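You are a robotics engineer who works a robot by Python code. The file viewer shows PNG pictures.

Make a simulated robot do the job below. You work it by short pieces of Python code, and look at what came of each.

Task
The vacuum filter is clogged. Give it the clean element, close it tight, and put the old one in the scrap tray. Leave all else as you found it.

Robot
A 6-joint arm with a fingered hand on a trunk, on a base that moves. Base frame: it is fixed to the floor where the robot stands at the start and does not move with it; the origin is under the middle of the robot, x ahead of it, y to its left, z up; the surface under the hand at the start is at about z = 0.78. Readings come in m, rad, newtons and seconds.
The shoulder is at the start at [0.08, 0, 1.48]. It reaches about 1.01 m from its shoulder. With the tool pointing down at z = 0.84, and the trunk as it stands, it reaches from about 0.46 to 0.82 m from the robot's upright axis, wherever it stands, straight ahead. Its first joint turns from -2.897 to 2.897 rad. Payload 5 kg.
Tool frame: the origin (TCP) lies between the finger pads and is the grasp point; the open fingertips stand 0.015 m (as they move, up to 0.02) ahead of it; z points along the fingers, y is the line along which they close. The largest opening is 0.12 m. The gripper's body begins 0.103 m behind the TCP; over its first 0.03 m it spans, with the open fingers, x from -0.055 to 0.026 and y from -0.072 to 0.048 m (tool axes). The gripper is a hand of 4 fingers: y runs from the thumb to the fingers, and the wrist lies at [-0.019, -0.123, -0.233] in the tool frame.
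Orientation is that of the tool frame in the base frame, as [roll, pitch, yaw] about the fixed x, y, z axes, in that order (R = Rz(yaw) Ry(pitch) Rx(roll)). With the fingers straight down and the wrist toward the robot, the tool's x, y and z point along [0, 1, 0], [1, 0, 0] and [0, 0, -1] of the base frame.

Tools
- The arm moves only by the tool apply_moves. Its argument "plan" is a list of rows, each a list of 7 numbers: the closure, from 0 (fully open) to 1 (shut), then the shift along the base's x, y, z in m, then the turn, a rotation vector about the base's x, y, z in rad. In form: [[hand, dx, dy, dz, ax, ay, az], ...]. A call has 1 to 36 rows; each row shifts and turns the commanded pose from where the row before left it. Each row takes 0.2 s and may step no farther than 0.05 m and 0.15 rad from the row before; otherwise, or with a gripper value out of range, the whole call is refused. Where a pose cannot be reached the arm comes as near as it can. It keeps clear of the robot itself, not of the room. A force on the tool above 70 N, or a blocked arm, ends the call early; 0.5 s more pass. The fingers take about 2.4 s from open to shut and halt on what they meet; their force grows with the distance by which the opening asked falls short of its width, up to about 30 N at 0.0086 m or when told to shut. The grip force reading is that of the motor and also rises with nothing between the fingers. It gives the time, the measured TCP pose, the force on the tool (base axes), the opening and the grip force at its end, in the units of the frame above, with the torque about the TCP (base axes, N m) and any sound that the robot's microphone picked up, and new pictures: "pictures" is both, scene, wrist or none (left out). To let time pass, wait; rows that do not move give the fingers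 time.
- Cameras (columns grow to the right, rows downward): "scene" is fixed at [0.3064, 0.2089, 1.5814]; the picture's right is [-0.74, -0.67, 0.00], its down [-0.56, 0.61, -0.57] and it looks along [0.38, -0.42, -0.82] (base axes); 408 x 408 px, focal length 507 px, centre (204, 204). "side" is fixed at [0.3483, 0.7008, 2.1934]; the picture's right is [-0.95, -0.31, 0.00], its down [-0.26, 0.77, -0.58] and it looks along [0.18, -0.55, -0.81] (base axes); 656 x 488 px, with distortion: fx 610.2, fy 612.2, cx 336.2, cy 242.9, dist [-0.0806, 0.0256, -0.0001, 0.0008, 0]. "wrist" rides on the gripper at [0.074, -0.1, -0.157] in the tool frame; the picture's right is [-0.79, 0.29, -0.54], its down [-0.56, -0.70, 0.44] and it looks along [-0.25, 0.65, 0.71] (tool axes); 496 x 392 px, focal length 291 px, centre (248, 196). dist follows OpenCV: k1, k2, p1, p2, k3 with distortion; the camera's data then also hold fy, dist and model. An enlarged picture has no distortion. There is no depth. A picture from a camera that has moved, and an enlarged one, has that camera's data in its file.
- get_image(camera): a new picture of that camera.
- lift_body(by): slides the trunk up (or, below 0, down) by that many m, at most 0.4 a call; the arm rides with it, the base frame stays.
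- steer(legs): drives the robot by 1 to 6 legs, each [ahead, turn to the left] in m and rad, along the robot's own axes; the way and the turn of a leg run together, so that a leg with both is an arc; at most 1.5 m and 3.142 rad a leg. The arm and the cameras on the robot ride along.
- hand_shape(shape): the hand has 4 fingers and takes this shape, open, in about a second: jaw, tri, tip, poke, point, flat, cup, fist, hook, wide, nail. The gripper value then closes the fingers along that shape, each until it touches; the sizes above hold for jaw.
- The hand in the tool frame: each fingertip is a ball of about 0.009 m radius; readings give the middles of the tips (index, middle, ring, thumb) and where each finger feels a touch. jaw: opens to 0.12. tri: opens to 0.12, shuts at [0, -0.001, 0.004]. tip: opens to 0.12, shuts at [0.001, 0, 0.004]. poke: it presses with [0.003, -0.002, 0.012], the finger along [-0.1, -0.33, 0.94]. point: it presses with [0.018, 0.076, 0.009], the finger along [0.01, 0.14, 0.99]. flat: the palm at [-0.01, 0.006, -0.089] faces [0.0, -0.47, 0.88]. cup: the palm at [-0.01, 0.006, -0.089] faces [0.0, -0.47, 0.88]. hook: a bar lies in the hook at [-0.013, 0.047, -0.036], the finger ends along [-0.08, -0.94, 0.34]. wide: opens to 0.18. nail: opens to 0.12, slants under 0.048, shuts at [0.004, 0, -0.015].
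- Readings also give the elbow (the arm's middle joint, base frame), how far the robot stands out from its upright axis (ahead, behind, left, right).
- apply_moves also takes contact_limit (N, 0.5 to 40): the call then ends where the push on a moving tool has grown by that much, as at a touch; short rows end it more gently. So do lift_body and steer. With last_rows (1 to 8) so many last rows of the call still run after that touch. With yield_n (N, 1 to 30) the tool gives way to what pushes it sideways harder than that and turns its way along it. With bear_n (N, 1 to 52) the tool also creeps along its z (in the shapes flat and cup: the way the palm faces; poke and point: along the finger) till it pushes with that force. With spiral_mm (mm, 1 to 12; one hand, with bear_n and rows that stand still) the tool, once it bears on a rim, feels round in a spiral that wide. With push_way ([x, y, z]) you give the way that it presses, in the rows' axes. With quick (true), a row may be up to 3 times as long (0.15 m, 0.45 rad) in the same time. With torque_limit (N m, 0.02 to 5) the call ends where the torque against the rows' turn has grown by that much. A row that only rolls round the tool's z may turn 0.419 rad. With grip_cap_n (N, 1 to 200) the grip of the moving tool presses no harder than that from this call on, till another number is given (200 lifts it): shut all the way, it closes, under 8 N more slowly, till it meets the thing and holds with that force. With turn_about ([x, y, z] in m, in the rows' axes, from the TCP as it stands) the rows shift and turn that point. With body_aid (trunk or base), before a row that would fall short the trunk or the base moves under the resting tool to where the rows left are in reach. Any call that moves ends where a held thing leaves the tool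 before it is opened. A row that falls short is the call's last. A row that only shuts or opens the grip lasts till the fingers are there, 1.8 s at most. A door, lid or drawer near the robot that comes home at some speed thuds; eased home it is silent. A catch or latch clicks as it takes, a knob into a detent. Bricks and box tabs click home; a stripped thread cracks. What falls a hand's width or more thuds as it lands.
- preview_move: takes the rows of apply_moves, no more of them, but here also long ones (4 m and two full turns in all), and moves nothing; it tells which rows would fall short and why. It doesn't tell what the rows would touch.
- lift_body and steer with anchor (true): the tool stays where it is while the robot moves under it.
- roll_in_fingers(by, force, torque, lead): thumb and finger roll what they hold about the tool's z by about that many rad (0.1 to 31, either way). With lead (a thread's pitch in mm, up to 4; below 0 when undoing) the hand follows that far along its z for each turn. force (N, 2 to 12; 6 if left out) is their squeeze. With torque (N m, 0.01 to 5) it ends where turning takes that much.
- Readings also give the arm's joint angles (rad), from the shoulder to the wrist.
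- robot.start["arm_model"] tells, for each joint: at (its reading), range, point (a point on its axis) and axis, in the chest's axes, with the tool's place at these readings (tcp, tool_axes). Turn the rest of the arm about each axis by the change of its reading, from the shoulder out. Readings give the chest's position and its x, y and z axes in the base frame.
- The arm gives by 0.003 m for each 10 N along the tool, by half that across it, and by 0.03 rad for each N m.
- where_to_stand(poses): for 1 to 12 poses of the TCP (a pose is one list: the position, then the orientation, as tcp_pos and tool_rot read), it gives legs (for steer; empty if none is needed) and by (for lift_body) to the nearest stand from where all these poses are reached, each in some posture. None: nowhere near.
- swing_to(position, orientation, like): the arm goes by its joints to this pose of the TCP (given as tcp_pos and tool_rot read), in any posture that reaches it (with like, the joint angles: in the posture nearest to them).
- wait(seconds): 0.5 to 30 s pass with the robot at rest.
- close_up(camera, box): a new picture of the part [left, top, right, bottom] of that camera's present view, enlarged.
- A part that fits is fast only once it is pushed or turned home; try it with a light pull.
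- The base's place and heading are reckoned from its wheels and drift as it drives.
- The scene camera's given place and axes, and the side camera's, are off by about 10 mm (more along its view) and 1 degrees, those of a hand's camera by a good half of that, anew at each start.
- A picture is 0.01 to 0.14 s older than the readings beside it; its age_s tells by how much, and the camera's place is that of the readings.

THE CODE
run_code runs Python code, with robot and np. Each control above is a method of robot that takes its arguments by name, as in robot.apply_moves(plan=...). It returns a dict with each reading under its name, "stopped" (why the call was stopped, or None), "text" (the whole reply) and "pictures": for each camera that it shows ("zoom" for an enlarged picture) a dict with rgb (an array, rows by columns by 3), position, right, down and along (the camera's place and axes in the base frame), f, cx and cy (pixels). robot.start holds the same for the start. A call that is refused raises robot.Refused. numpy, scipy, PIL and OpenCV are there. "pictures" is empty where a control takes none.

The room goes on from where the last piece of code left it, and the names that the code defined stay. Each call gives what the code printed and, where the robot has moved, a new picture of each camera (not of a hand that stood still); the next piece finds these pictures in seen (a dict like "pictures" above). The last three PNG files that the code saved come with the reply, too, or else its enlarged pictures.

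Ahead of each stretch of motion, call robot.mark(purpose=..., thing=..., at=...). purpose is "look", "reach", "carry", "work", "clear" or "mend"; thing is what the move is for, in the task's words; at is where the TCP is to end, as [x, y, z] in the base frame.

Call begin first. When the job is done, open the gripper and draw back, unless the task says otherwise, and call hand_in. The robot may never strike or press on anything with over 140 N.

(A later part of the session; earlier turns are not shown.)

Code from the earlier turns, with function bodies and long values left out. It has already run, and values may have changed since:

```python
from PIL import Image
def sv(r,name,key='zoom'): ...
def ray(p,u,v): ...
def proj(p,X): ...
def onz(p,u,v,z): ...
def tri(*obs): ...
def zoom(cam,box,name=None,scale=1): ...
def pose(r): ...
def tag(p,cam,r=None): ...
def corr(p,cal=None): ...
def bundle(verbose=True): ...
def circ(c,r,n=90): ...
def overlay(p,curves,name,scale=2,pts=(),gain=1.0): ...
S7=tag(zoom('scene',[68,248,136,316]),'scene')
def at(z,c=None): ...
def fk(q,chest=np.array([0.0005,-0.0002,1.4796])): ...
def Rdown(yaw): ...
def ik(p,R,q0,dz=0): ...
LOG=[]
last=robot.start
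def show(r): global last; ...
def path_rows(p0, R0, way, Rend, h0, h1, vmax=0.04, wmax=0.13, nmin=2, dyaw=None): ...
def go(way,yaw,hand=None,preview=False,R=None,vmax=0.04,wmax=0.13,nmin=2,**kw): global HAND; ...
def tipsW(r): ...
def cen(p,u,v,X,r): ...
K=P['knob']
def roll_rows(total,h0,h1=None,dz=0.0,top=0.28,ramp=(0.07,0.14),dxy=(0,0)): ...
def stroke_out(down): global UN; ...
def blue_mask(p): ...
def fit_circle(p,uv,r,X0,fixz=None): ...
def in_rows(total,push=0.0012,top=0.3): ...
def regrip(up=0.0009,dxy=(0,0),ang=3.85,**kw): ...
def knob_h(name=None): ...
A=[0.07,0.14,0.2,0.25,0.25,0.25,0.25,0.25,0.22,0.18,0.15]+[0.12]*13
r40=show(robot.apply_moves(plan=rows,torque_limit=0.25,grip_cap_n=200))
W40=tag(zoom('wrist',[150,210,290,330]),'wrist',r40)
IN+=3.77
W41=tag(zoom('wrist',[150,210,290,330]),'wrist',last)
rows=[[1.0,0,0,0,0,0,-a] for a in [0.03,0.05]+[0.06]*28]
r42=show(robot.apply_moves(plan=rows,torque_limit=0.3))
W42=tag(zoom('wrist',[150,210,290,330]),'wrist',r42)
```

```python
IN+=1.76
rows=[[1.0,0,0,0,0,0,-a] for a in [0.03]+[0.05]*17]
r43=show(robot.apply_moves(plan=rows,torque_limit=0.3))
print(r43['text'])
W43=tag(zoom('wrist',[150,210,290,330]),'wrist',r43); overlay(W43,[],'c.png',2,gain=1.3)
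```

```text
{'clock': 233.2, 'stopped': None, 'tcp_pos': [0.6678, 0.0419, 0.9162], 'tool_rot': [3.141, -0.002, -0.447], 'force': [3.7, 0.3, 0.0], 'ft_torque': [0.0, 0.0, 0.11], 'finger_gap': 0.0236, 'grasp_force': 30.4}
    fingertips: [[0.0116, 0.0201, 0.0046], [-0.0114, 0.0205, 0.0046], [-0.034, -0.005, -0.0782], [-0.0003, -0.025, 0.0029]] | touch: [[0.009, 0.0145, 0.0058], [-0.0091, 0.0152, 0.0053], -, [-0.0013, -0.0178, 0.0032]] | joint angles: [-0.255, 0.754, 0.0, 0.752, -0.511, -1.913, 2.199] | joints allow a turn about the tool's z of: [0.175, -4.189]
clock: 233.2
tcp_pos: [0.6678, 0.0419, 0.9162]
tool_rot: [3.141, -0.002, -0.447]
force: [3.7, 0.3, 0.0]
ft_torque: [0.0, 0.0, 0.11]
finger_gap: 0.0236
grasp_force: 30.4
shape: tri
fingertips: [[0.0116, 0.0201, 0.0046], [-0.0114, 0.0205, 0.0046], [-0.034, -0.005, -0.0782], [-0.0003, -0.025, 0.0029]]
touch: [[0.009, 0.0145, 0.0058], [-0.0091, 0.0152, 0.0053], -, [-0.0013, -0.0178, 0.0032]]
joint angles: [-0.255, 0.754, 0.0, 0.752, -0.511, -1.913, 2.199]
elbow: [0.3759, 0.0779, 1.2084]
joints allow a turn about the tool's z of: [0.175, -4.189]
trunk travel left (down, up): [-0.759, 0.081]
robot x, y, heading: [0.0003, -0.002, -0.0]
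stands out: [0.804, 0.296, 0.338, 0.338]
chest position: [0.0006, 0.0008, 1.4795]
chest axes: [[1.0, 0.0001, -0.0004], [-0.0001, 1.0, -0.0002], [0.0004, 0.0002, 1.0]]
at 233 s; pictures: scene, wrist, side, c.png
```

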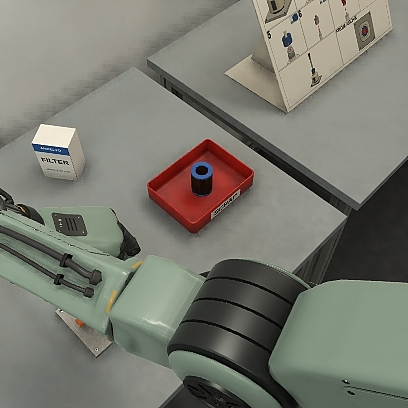

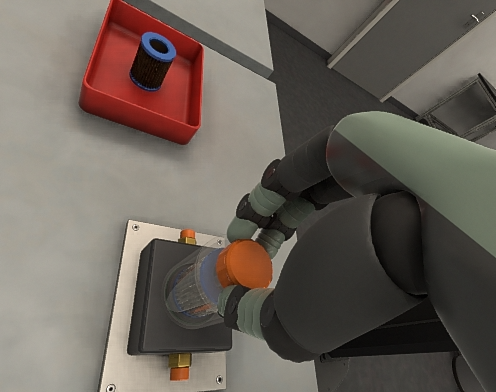

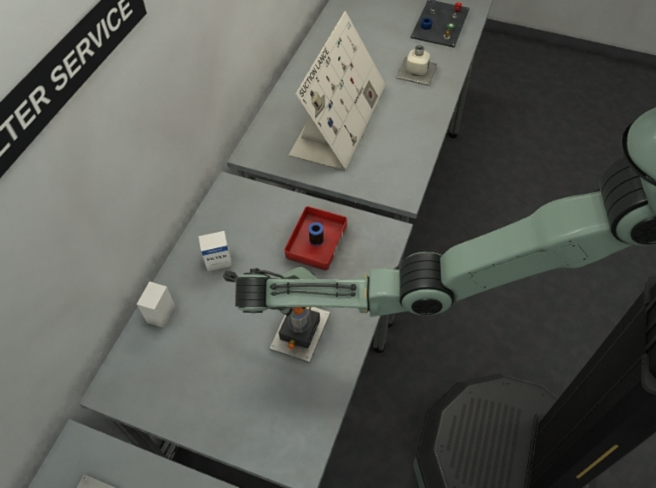

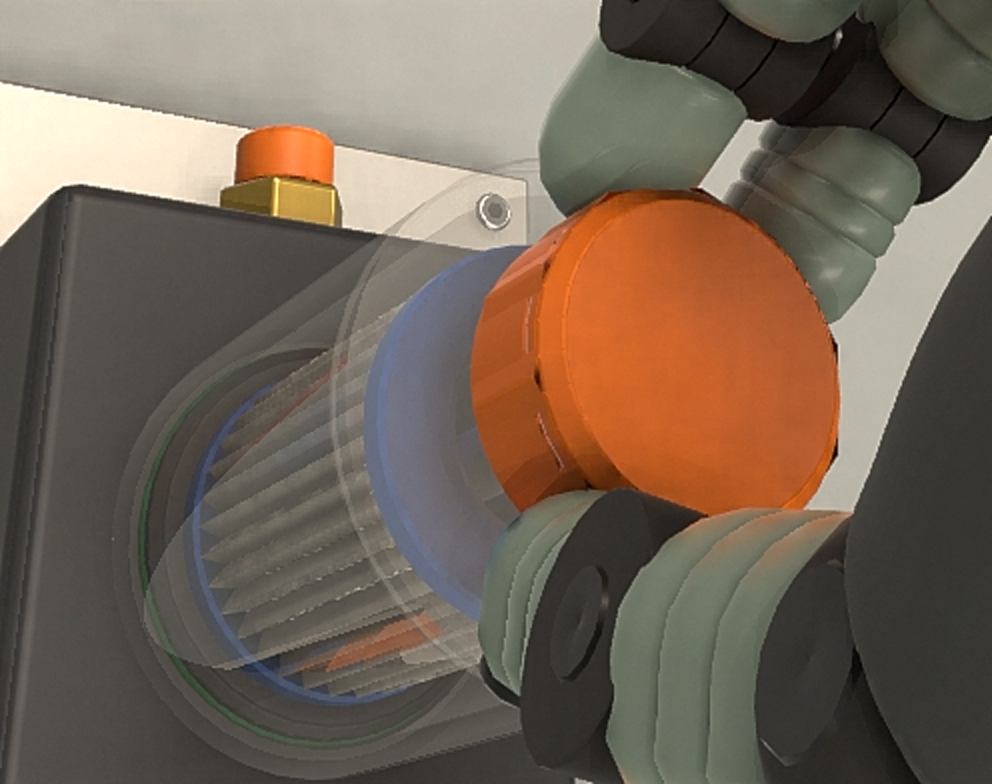

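```python
IN+=0.88
regrip(up=0.0,ang=2.62,grip_cap_n=200)
print('height over tight, mm',knob_h('a.png'))
W44=tag(zoom('wrist',[150,210,290,330]),'wrist',last); overlay(W44,[],'b.png',2,gain=1.3)
rows=[[1.0,0,0,0,0,0,0]]*2+[[1.0,0,0,0,0,0,-a] for a in [0.03]+[0.045]*14]
r45=show(robot.apply_moves(plan=rows,torque_limit=0.35))
W45=tag(zoom('wrist',[150,210,290,330]),'wrist',r45); overlay(W45,[],'c.png',2,gain=1.3)
```

```text
{'clock': 239.4, 'stopped': None, 'tcp_pos': [0.6676, 0.0428, 0.9145], 'tool_rot': [-3.139, 0.004, 2.174], 'force': [1.5, -0.7, 0.2], 'ft_torque': [0.01, -0.01, 0.02], 'finger_gap': 0.0242, 'grasp_force': 30.2}
    fingertips: [[0.0121, 0.0212, 0.0049], [-0.0123, 0.0211, 0.0042], [-0.0319, -0.0073, -0.0732], [0.0001, -0.0242, 0.0036]] | touch: [[0.0092, 0.016, 0.0056], [-0.0092, 0.0163, 0.0037], -, [-0.0006, -0.018, 0.0033]] | joint angles: [0.086, 0.305, 0.0, 1.513, 0.401, -1.311, -0.693] | joints allow a turn about the tool's z of: [2.793, -1.571]
height over tight, mm -0.75
{'clock': 244.0, 'stopped': None, 'tcp_pos': [0.6674, 0.0429, 0.9145], 'tool_rot': [3.139, -0.002, 1.518], 'force': [0.0, 0.5, -0.1], 'ft_torque': [-0.01, 0.05, 0.23], 'finger_gap': 0.0237, 'grasp_force': 30.1}
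    fingertips: [[0.0121, 0.0212, 0.0049], [-0.0104, 0.0216, 0.0051], [-0.0332, -0.0048, -0.0771], [-0.0005, -0.0233, 0.0029]] | touch: [[0.0088, 0.0158, 0.0045], [-0.0075, 0.0165, 0.0053], -, [-0.0006, -0.0189, 0.0035]] | joint angles: [-0.063, 0.218, 0.0, 1.632, -0.073, -1.208, 0.12] | joints allow a turn about the tool's z of: [2.269, -2.094]
at 244 s; pictures: scene, wrist, side, a.png, b.png, c.png
```

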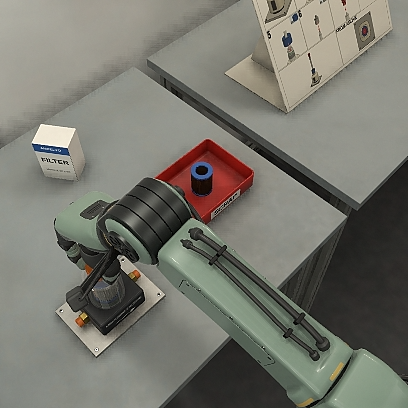

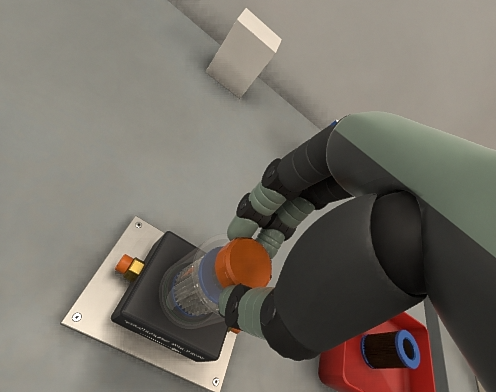

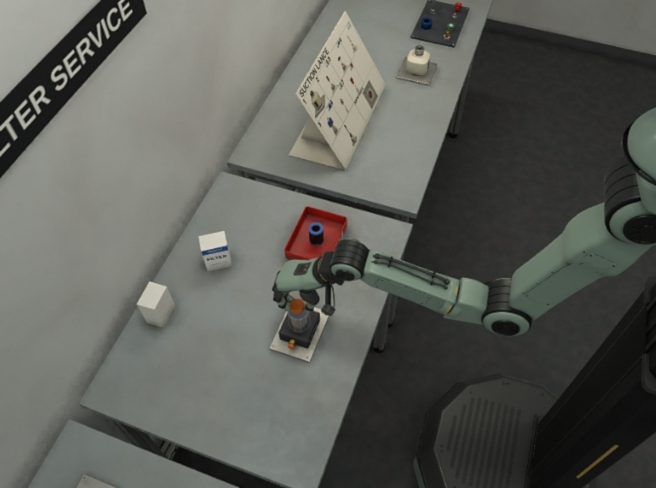

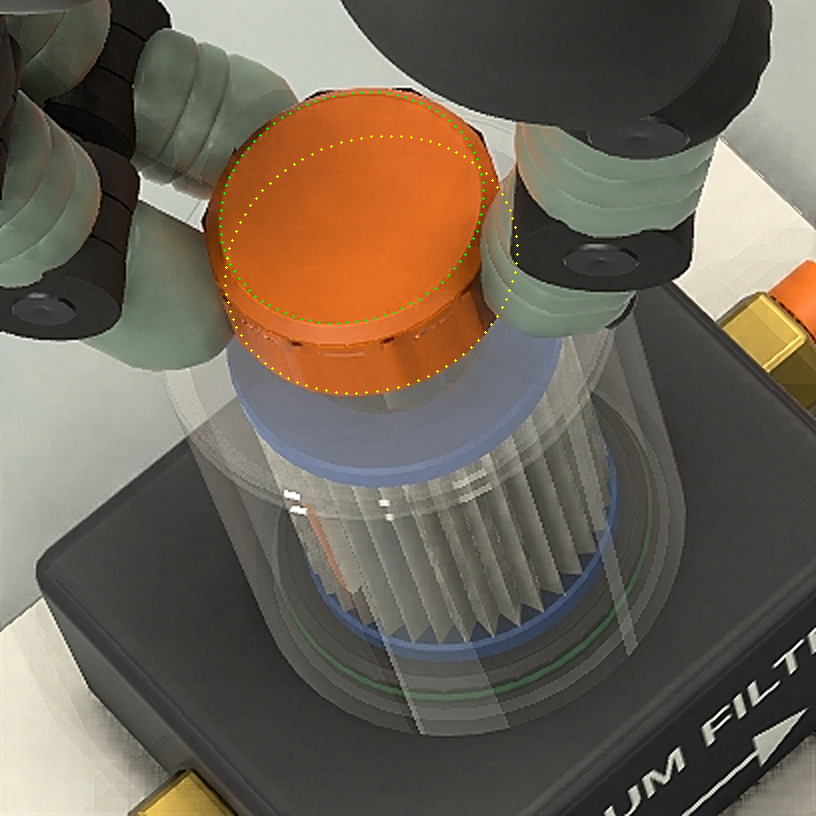

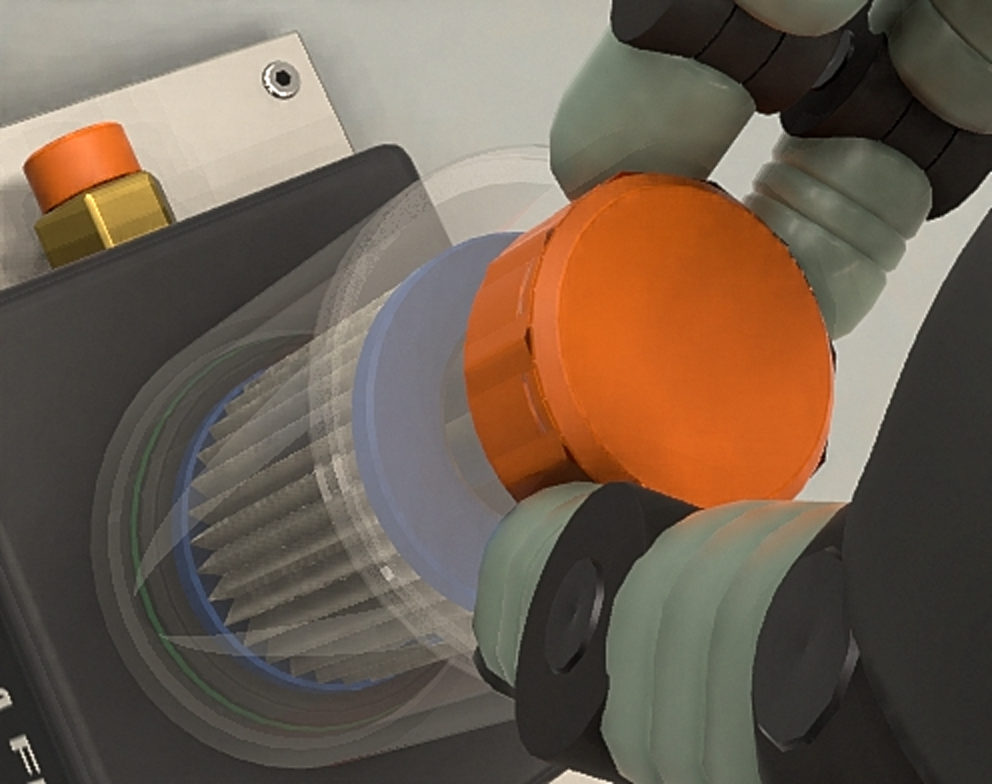

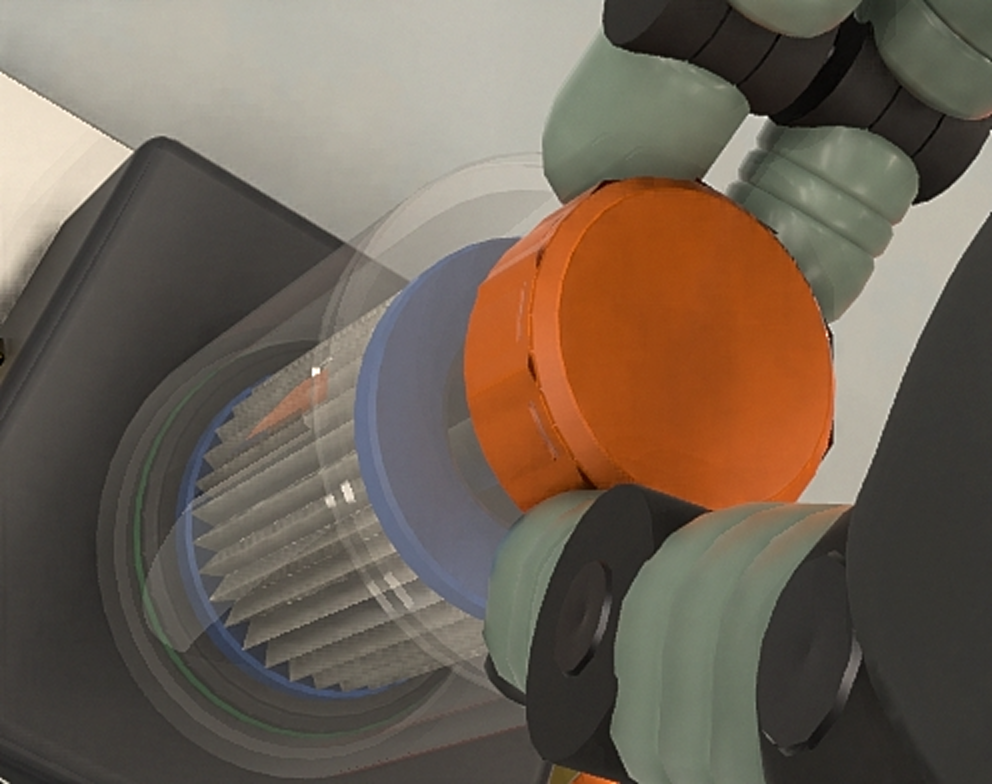

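```python
rows=[[1.0,0,0,0,0,0,-a] for a in [0.02]+[0.035]*11]+[[1.0,0,0,0,0,0,0]]*2
r46=show(robot.apply_moves(plan=rows,torque_limit=0.22))
W46=tag(zoom('wrist',[150,210,290,330]),'wrist',r46); overlay(W46,[],'c.png',2,gain=1.3)
```

```text
{'clock': 246.9, 'stopped': None, 'tcp_pos': [0.6673, 0.0428, 0.9147], 'tool_rot': [-3.139, -0.003, 1.121], 'force': [-2.0, -1.4, 0.0], 'ft_torque': [0.02, 0.02, 0.37], 'finger_gap': 0.0235, 'grasp_force': 30.9}
    mean force: [-1.88, -1.95, 0.07] | fingertips: [[0.0121, 0.0212, 0.0049], [-0.0104, 0.0216, 0.0051], [-0.0332, -0.0048, -0.0771], [0.001, -0.0256, 0.0024]] | touch: [[0.0083, 0.0159, 0.0044], [-0.0067, 0.016, 0.0051], -, [0.0015, -0.0182, 0.0026]] | joint angles: [-0.164, 0.244, 0.0, 1.599, -0.365, -1.309, 0.614] | joints allow a turn about the tool's z of: [1.745, -2.618]
at 247 s; pictures: scene, wrist, side, c.png
```

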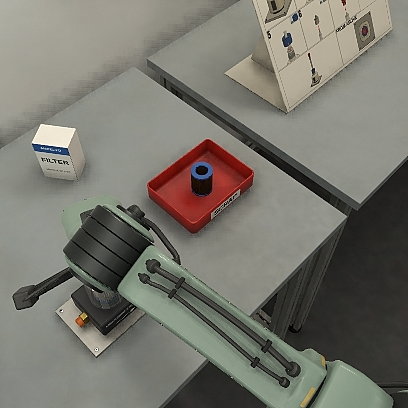

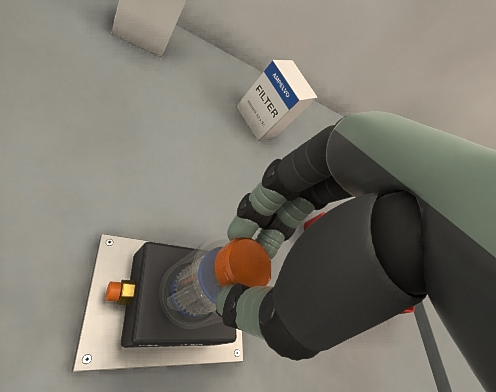

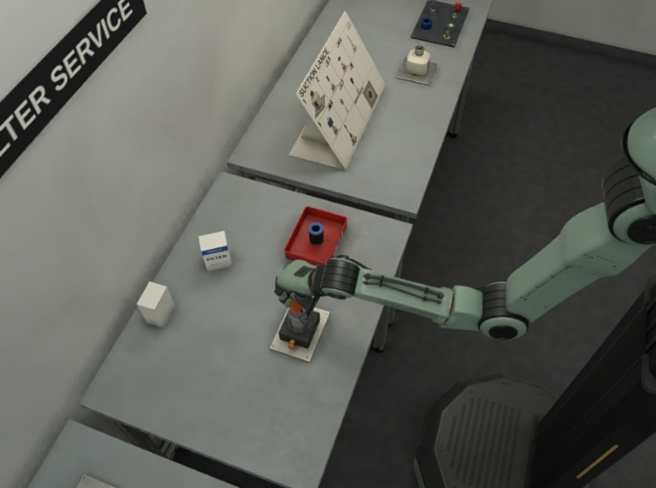

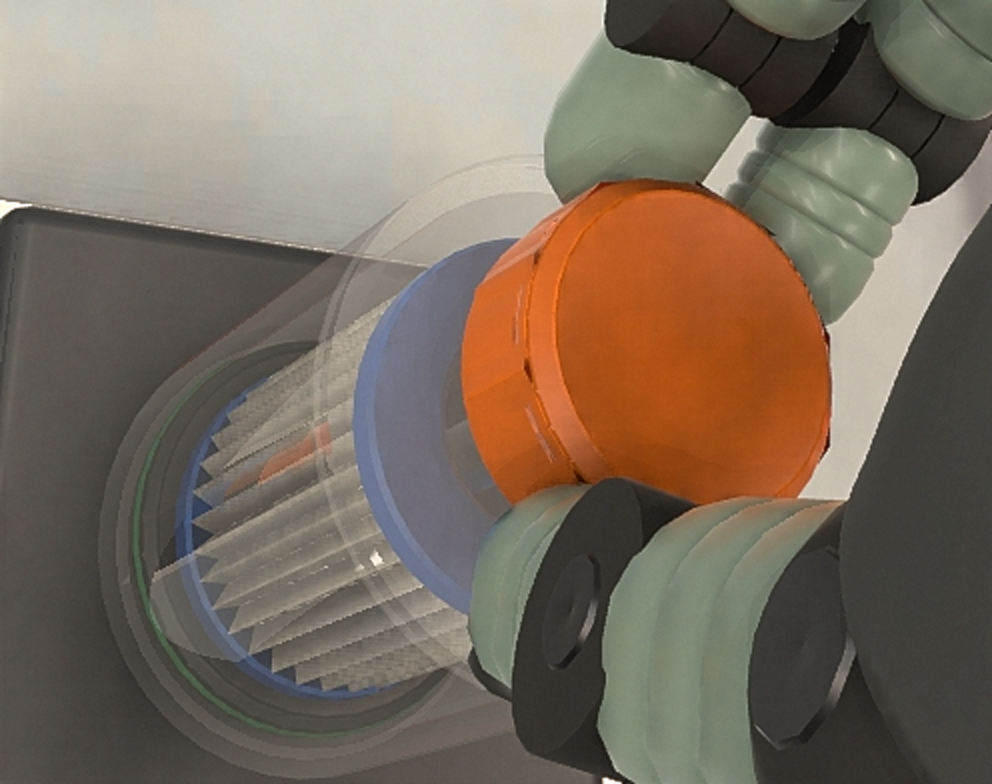

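```python
robot.mark(purpose='clear',thing='knob nut of the vacuum filter',at=[0.57,-0.09,1.03])
r47=show(robot.apply_moves(plan=[[0.52,0,0,0,0,0,0]])); HAND=0.52
p=pose(r47)[0]
r48=go([[p[0],p[1],0.955],[0.635,0.0,1.01],[0.57,-0.09,1.03]],1.35,0.0)
SF=tag(zoom('scene',[68,248,136,316]),'scene')
im=np.hstack([S7['rgb'],SF['rgb']]).astype(float); Image.fromarray(np.clip(im*1.3,0,255).astype(np.uint8)).resize((1632,816),Image.LANCZOS).save('a.png')
DF=zoom('side',[120,180,420,404],'b.png',2)
print([l for r in LOG for l in r['text'].split('\n') if any(w in l.lower() for w in('sound','thud','crack','click','heard'))])
```

```text
{'clock': 248.5, 'stopped': None, 'tcp_pos': [0.6674, 0.0429, 0.9161], 'tool_rot': [3.141, -0.004, 1.111], 'force': [-0.4, 0.1, -0.3], 'ft_torque': [-0.02, 0.0, -0.01], 'finger_gap': 0.0575, 'grasp_force': 0.0}
    mean force: [-0.63, -0.39, -0.8] | fingertips: [[0.0108, 0.0383, 0.0049], [-0.0098, 0.0381, 0.0053], [-0.0323, -0.0075, -0.066], [-0.0001, -0.0387, 0.0038]] | joint angles: [-0.168, 0.248, 0.0, 1.597, -0.372, -1.312, 0.625] | joints allow a turn about the tool's z of: [1.745, -2.618]
{'clock': 250.7, 'stopped': None, 'tcp_pos': [0.5684, -0.0903, 1.029], 'tool_rot': [-3.138, 0.007, 1.346], 'force': [-0.5, -0.2, 0.2], 'ft_torque': [0.02, 0.03, 0.02], 'finger_gap': 0.112, 'grasp_force': 0.0}
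    fingertips: [[0.0124, 0.0634, 0.0054], [-0.011, 0.0645, 0.0051], [-0.0326, -0.0075, -0.0655], [-0.0002, -0.0668, 0.0032]] | joint angles: [0.216, 0.113, 0.0, 2.136, -0.01, -1.606, 0.0] | joints allow a turn about the tool's z of: [1.222, -1.222]
[]
at 251 s; pictures: scene, wrist, side, a.png, b.png
```

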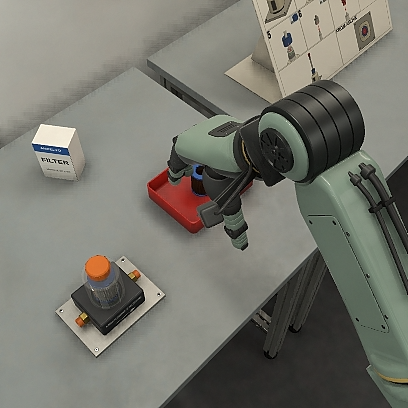

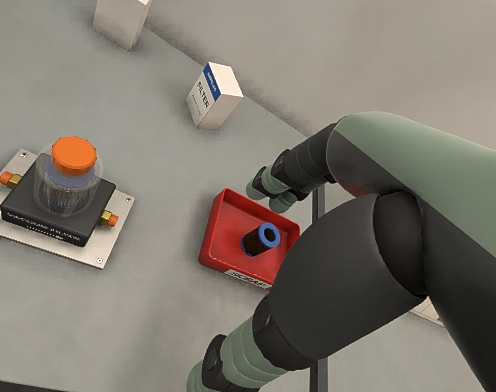

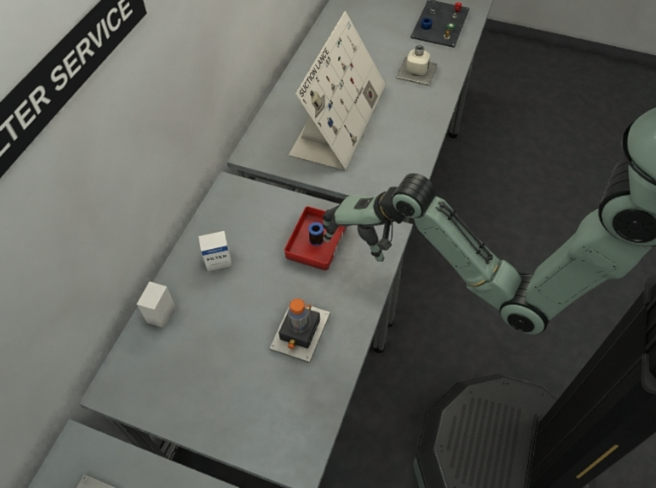

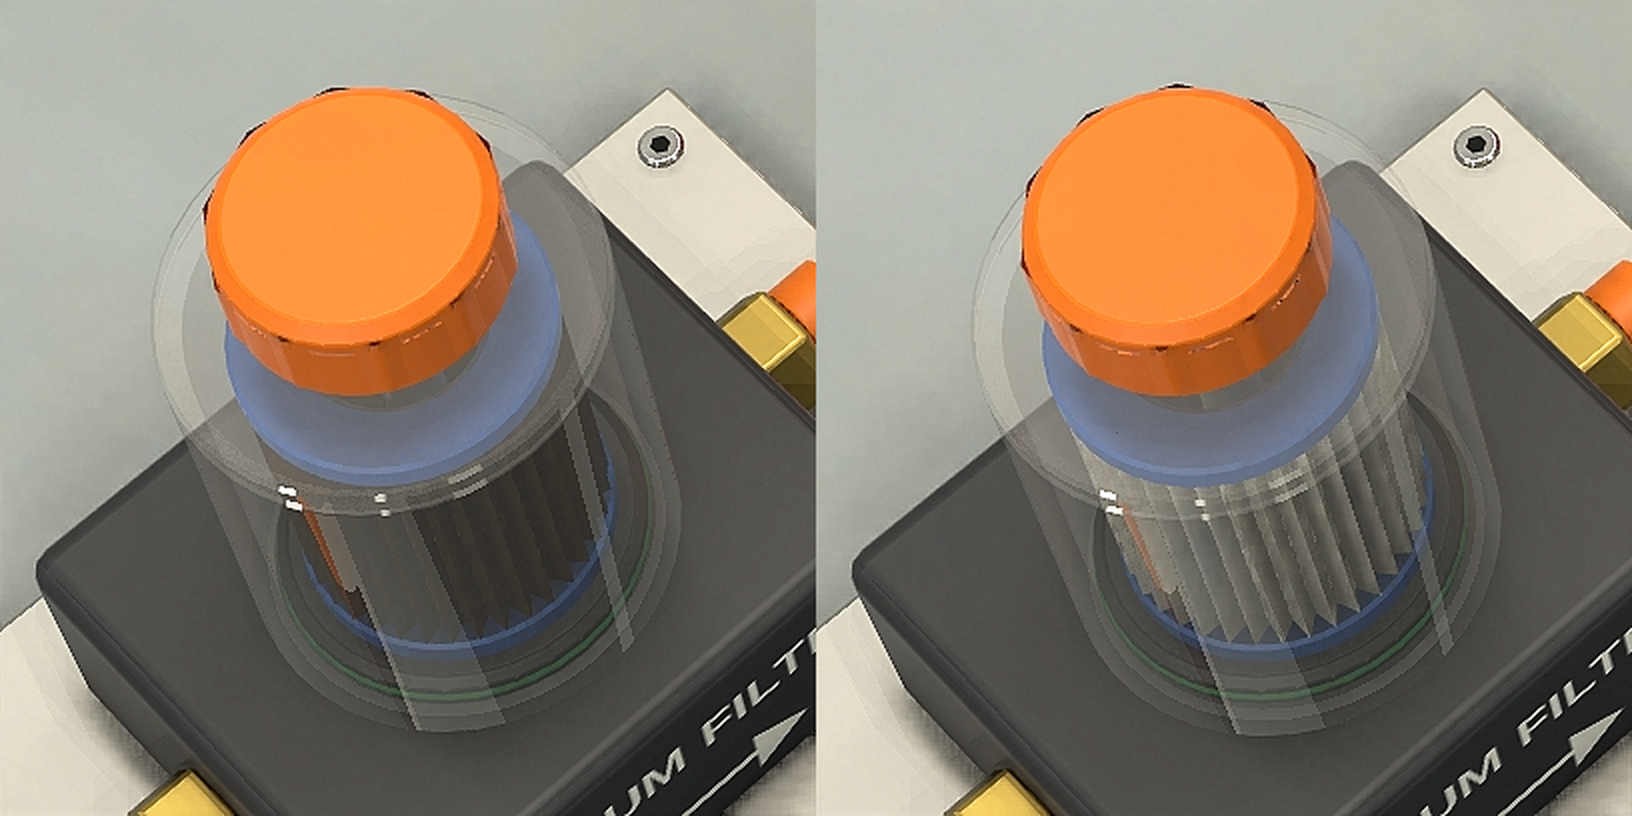

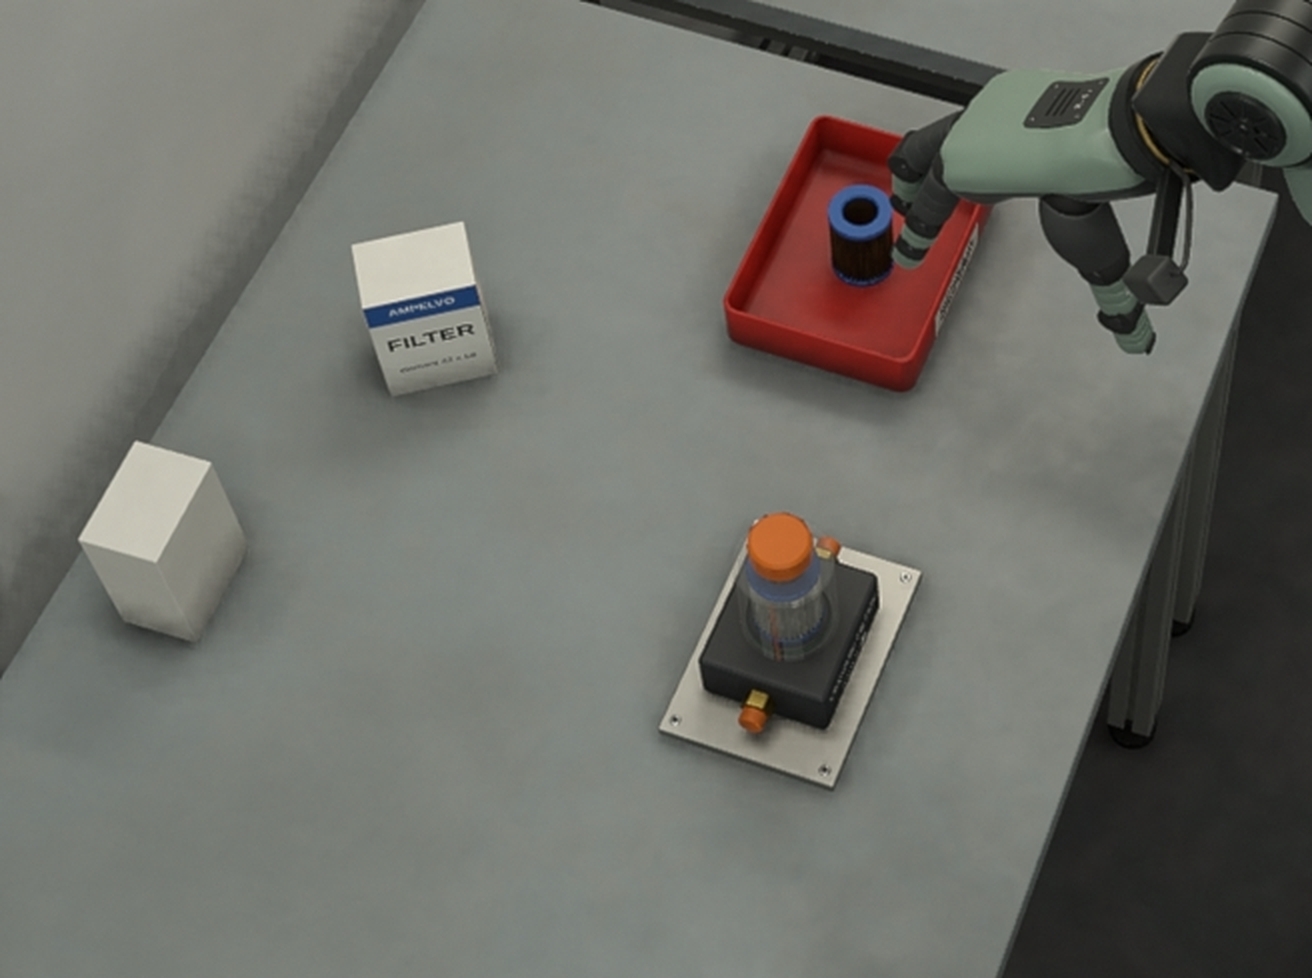

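```python
from scipy.ndimage import map_coordinates, gaussian_filter
def top_centre(p):
    a=p['rgb'].astype(float); q=corr(p)
    out=[]
    # front-bottom edge (orange to blue) and back edge, sub-pixel, on the red channel
    g=gaussian_filter(a[...,0]-a[...,2],0.7)
    res=[]
    for c in range(150,215):
        col=g[180:210,c]; d=-np.diff(col); i=d.argmax(); w=d[i-2:i+3].clip(0); res.append(180+(w*np.arange(i-2,i+3)).sum()/w.sum())
    g2=gaussian_filter(a[...,1],0.7); res2=[]
    for c in range(150,195):
        col=g2[150:168,c]; d=-np.diff(col); i=int(np.clip(d.argmax(),2,len(d)-3)); w=d[i-2:i+3].clip(0); res2.append(150+(w*np.arange(i-2,i+3)).sum()/w.sum())
    return np.mean(res),np.mean(res2)
k=(proj(corr(S7),K)-proj(corr(S7),K+[0,0,0.001]))[1]
a0=np.array(top_centre(S7)); a1=np.array(top_centre(SF))
print(a0,a1,'lower than at start by mm:',(a1-a0)/k)
```

```text
[194.4277 159.8233] [194.6195 160.037 ] lower than at start by mm: [0.0969 0.1079]
at 251 s; pictures: none, as the robot has not moved
```

Request:
hand_in()

```text
Handed in.
```

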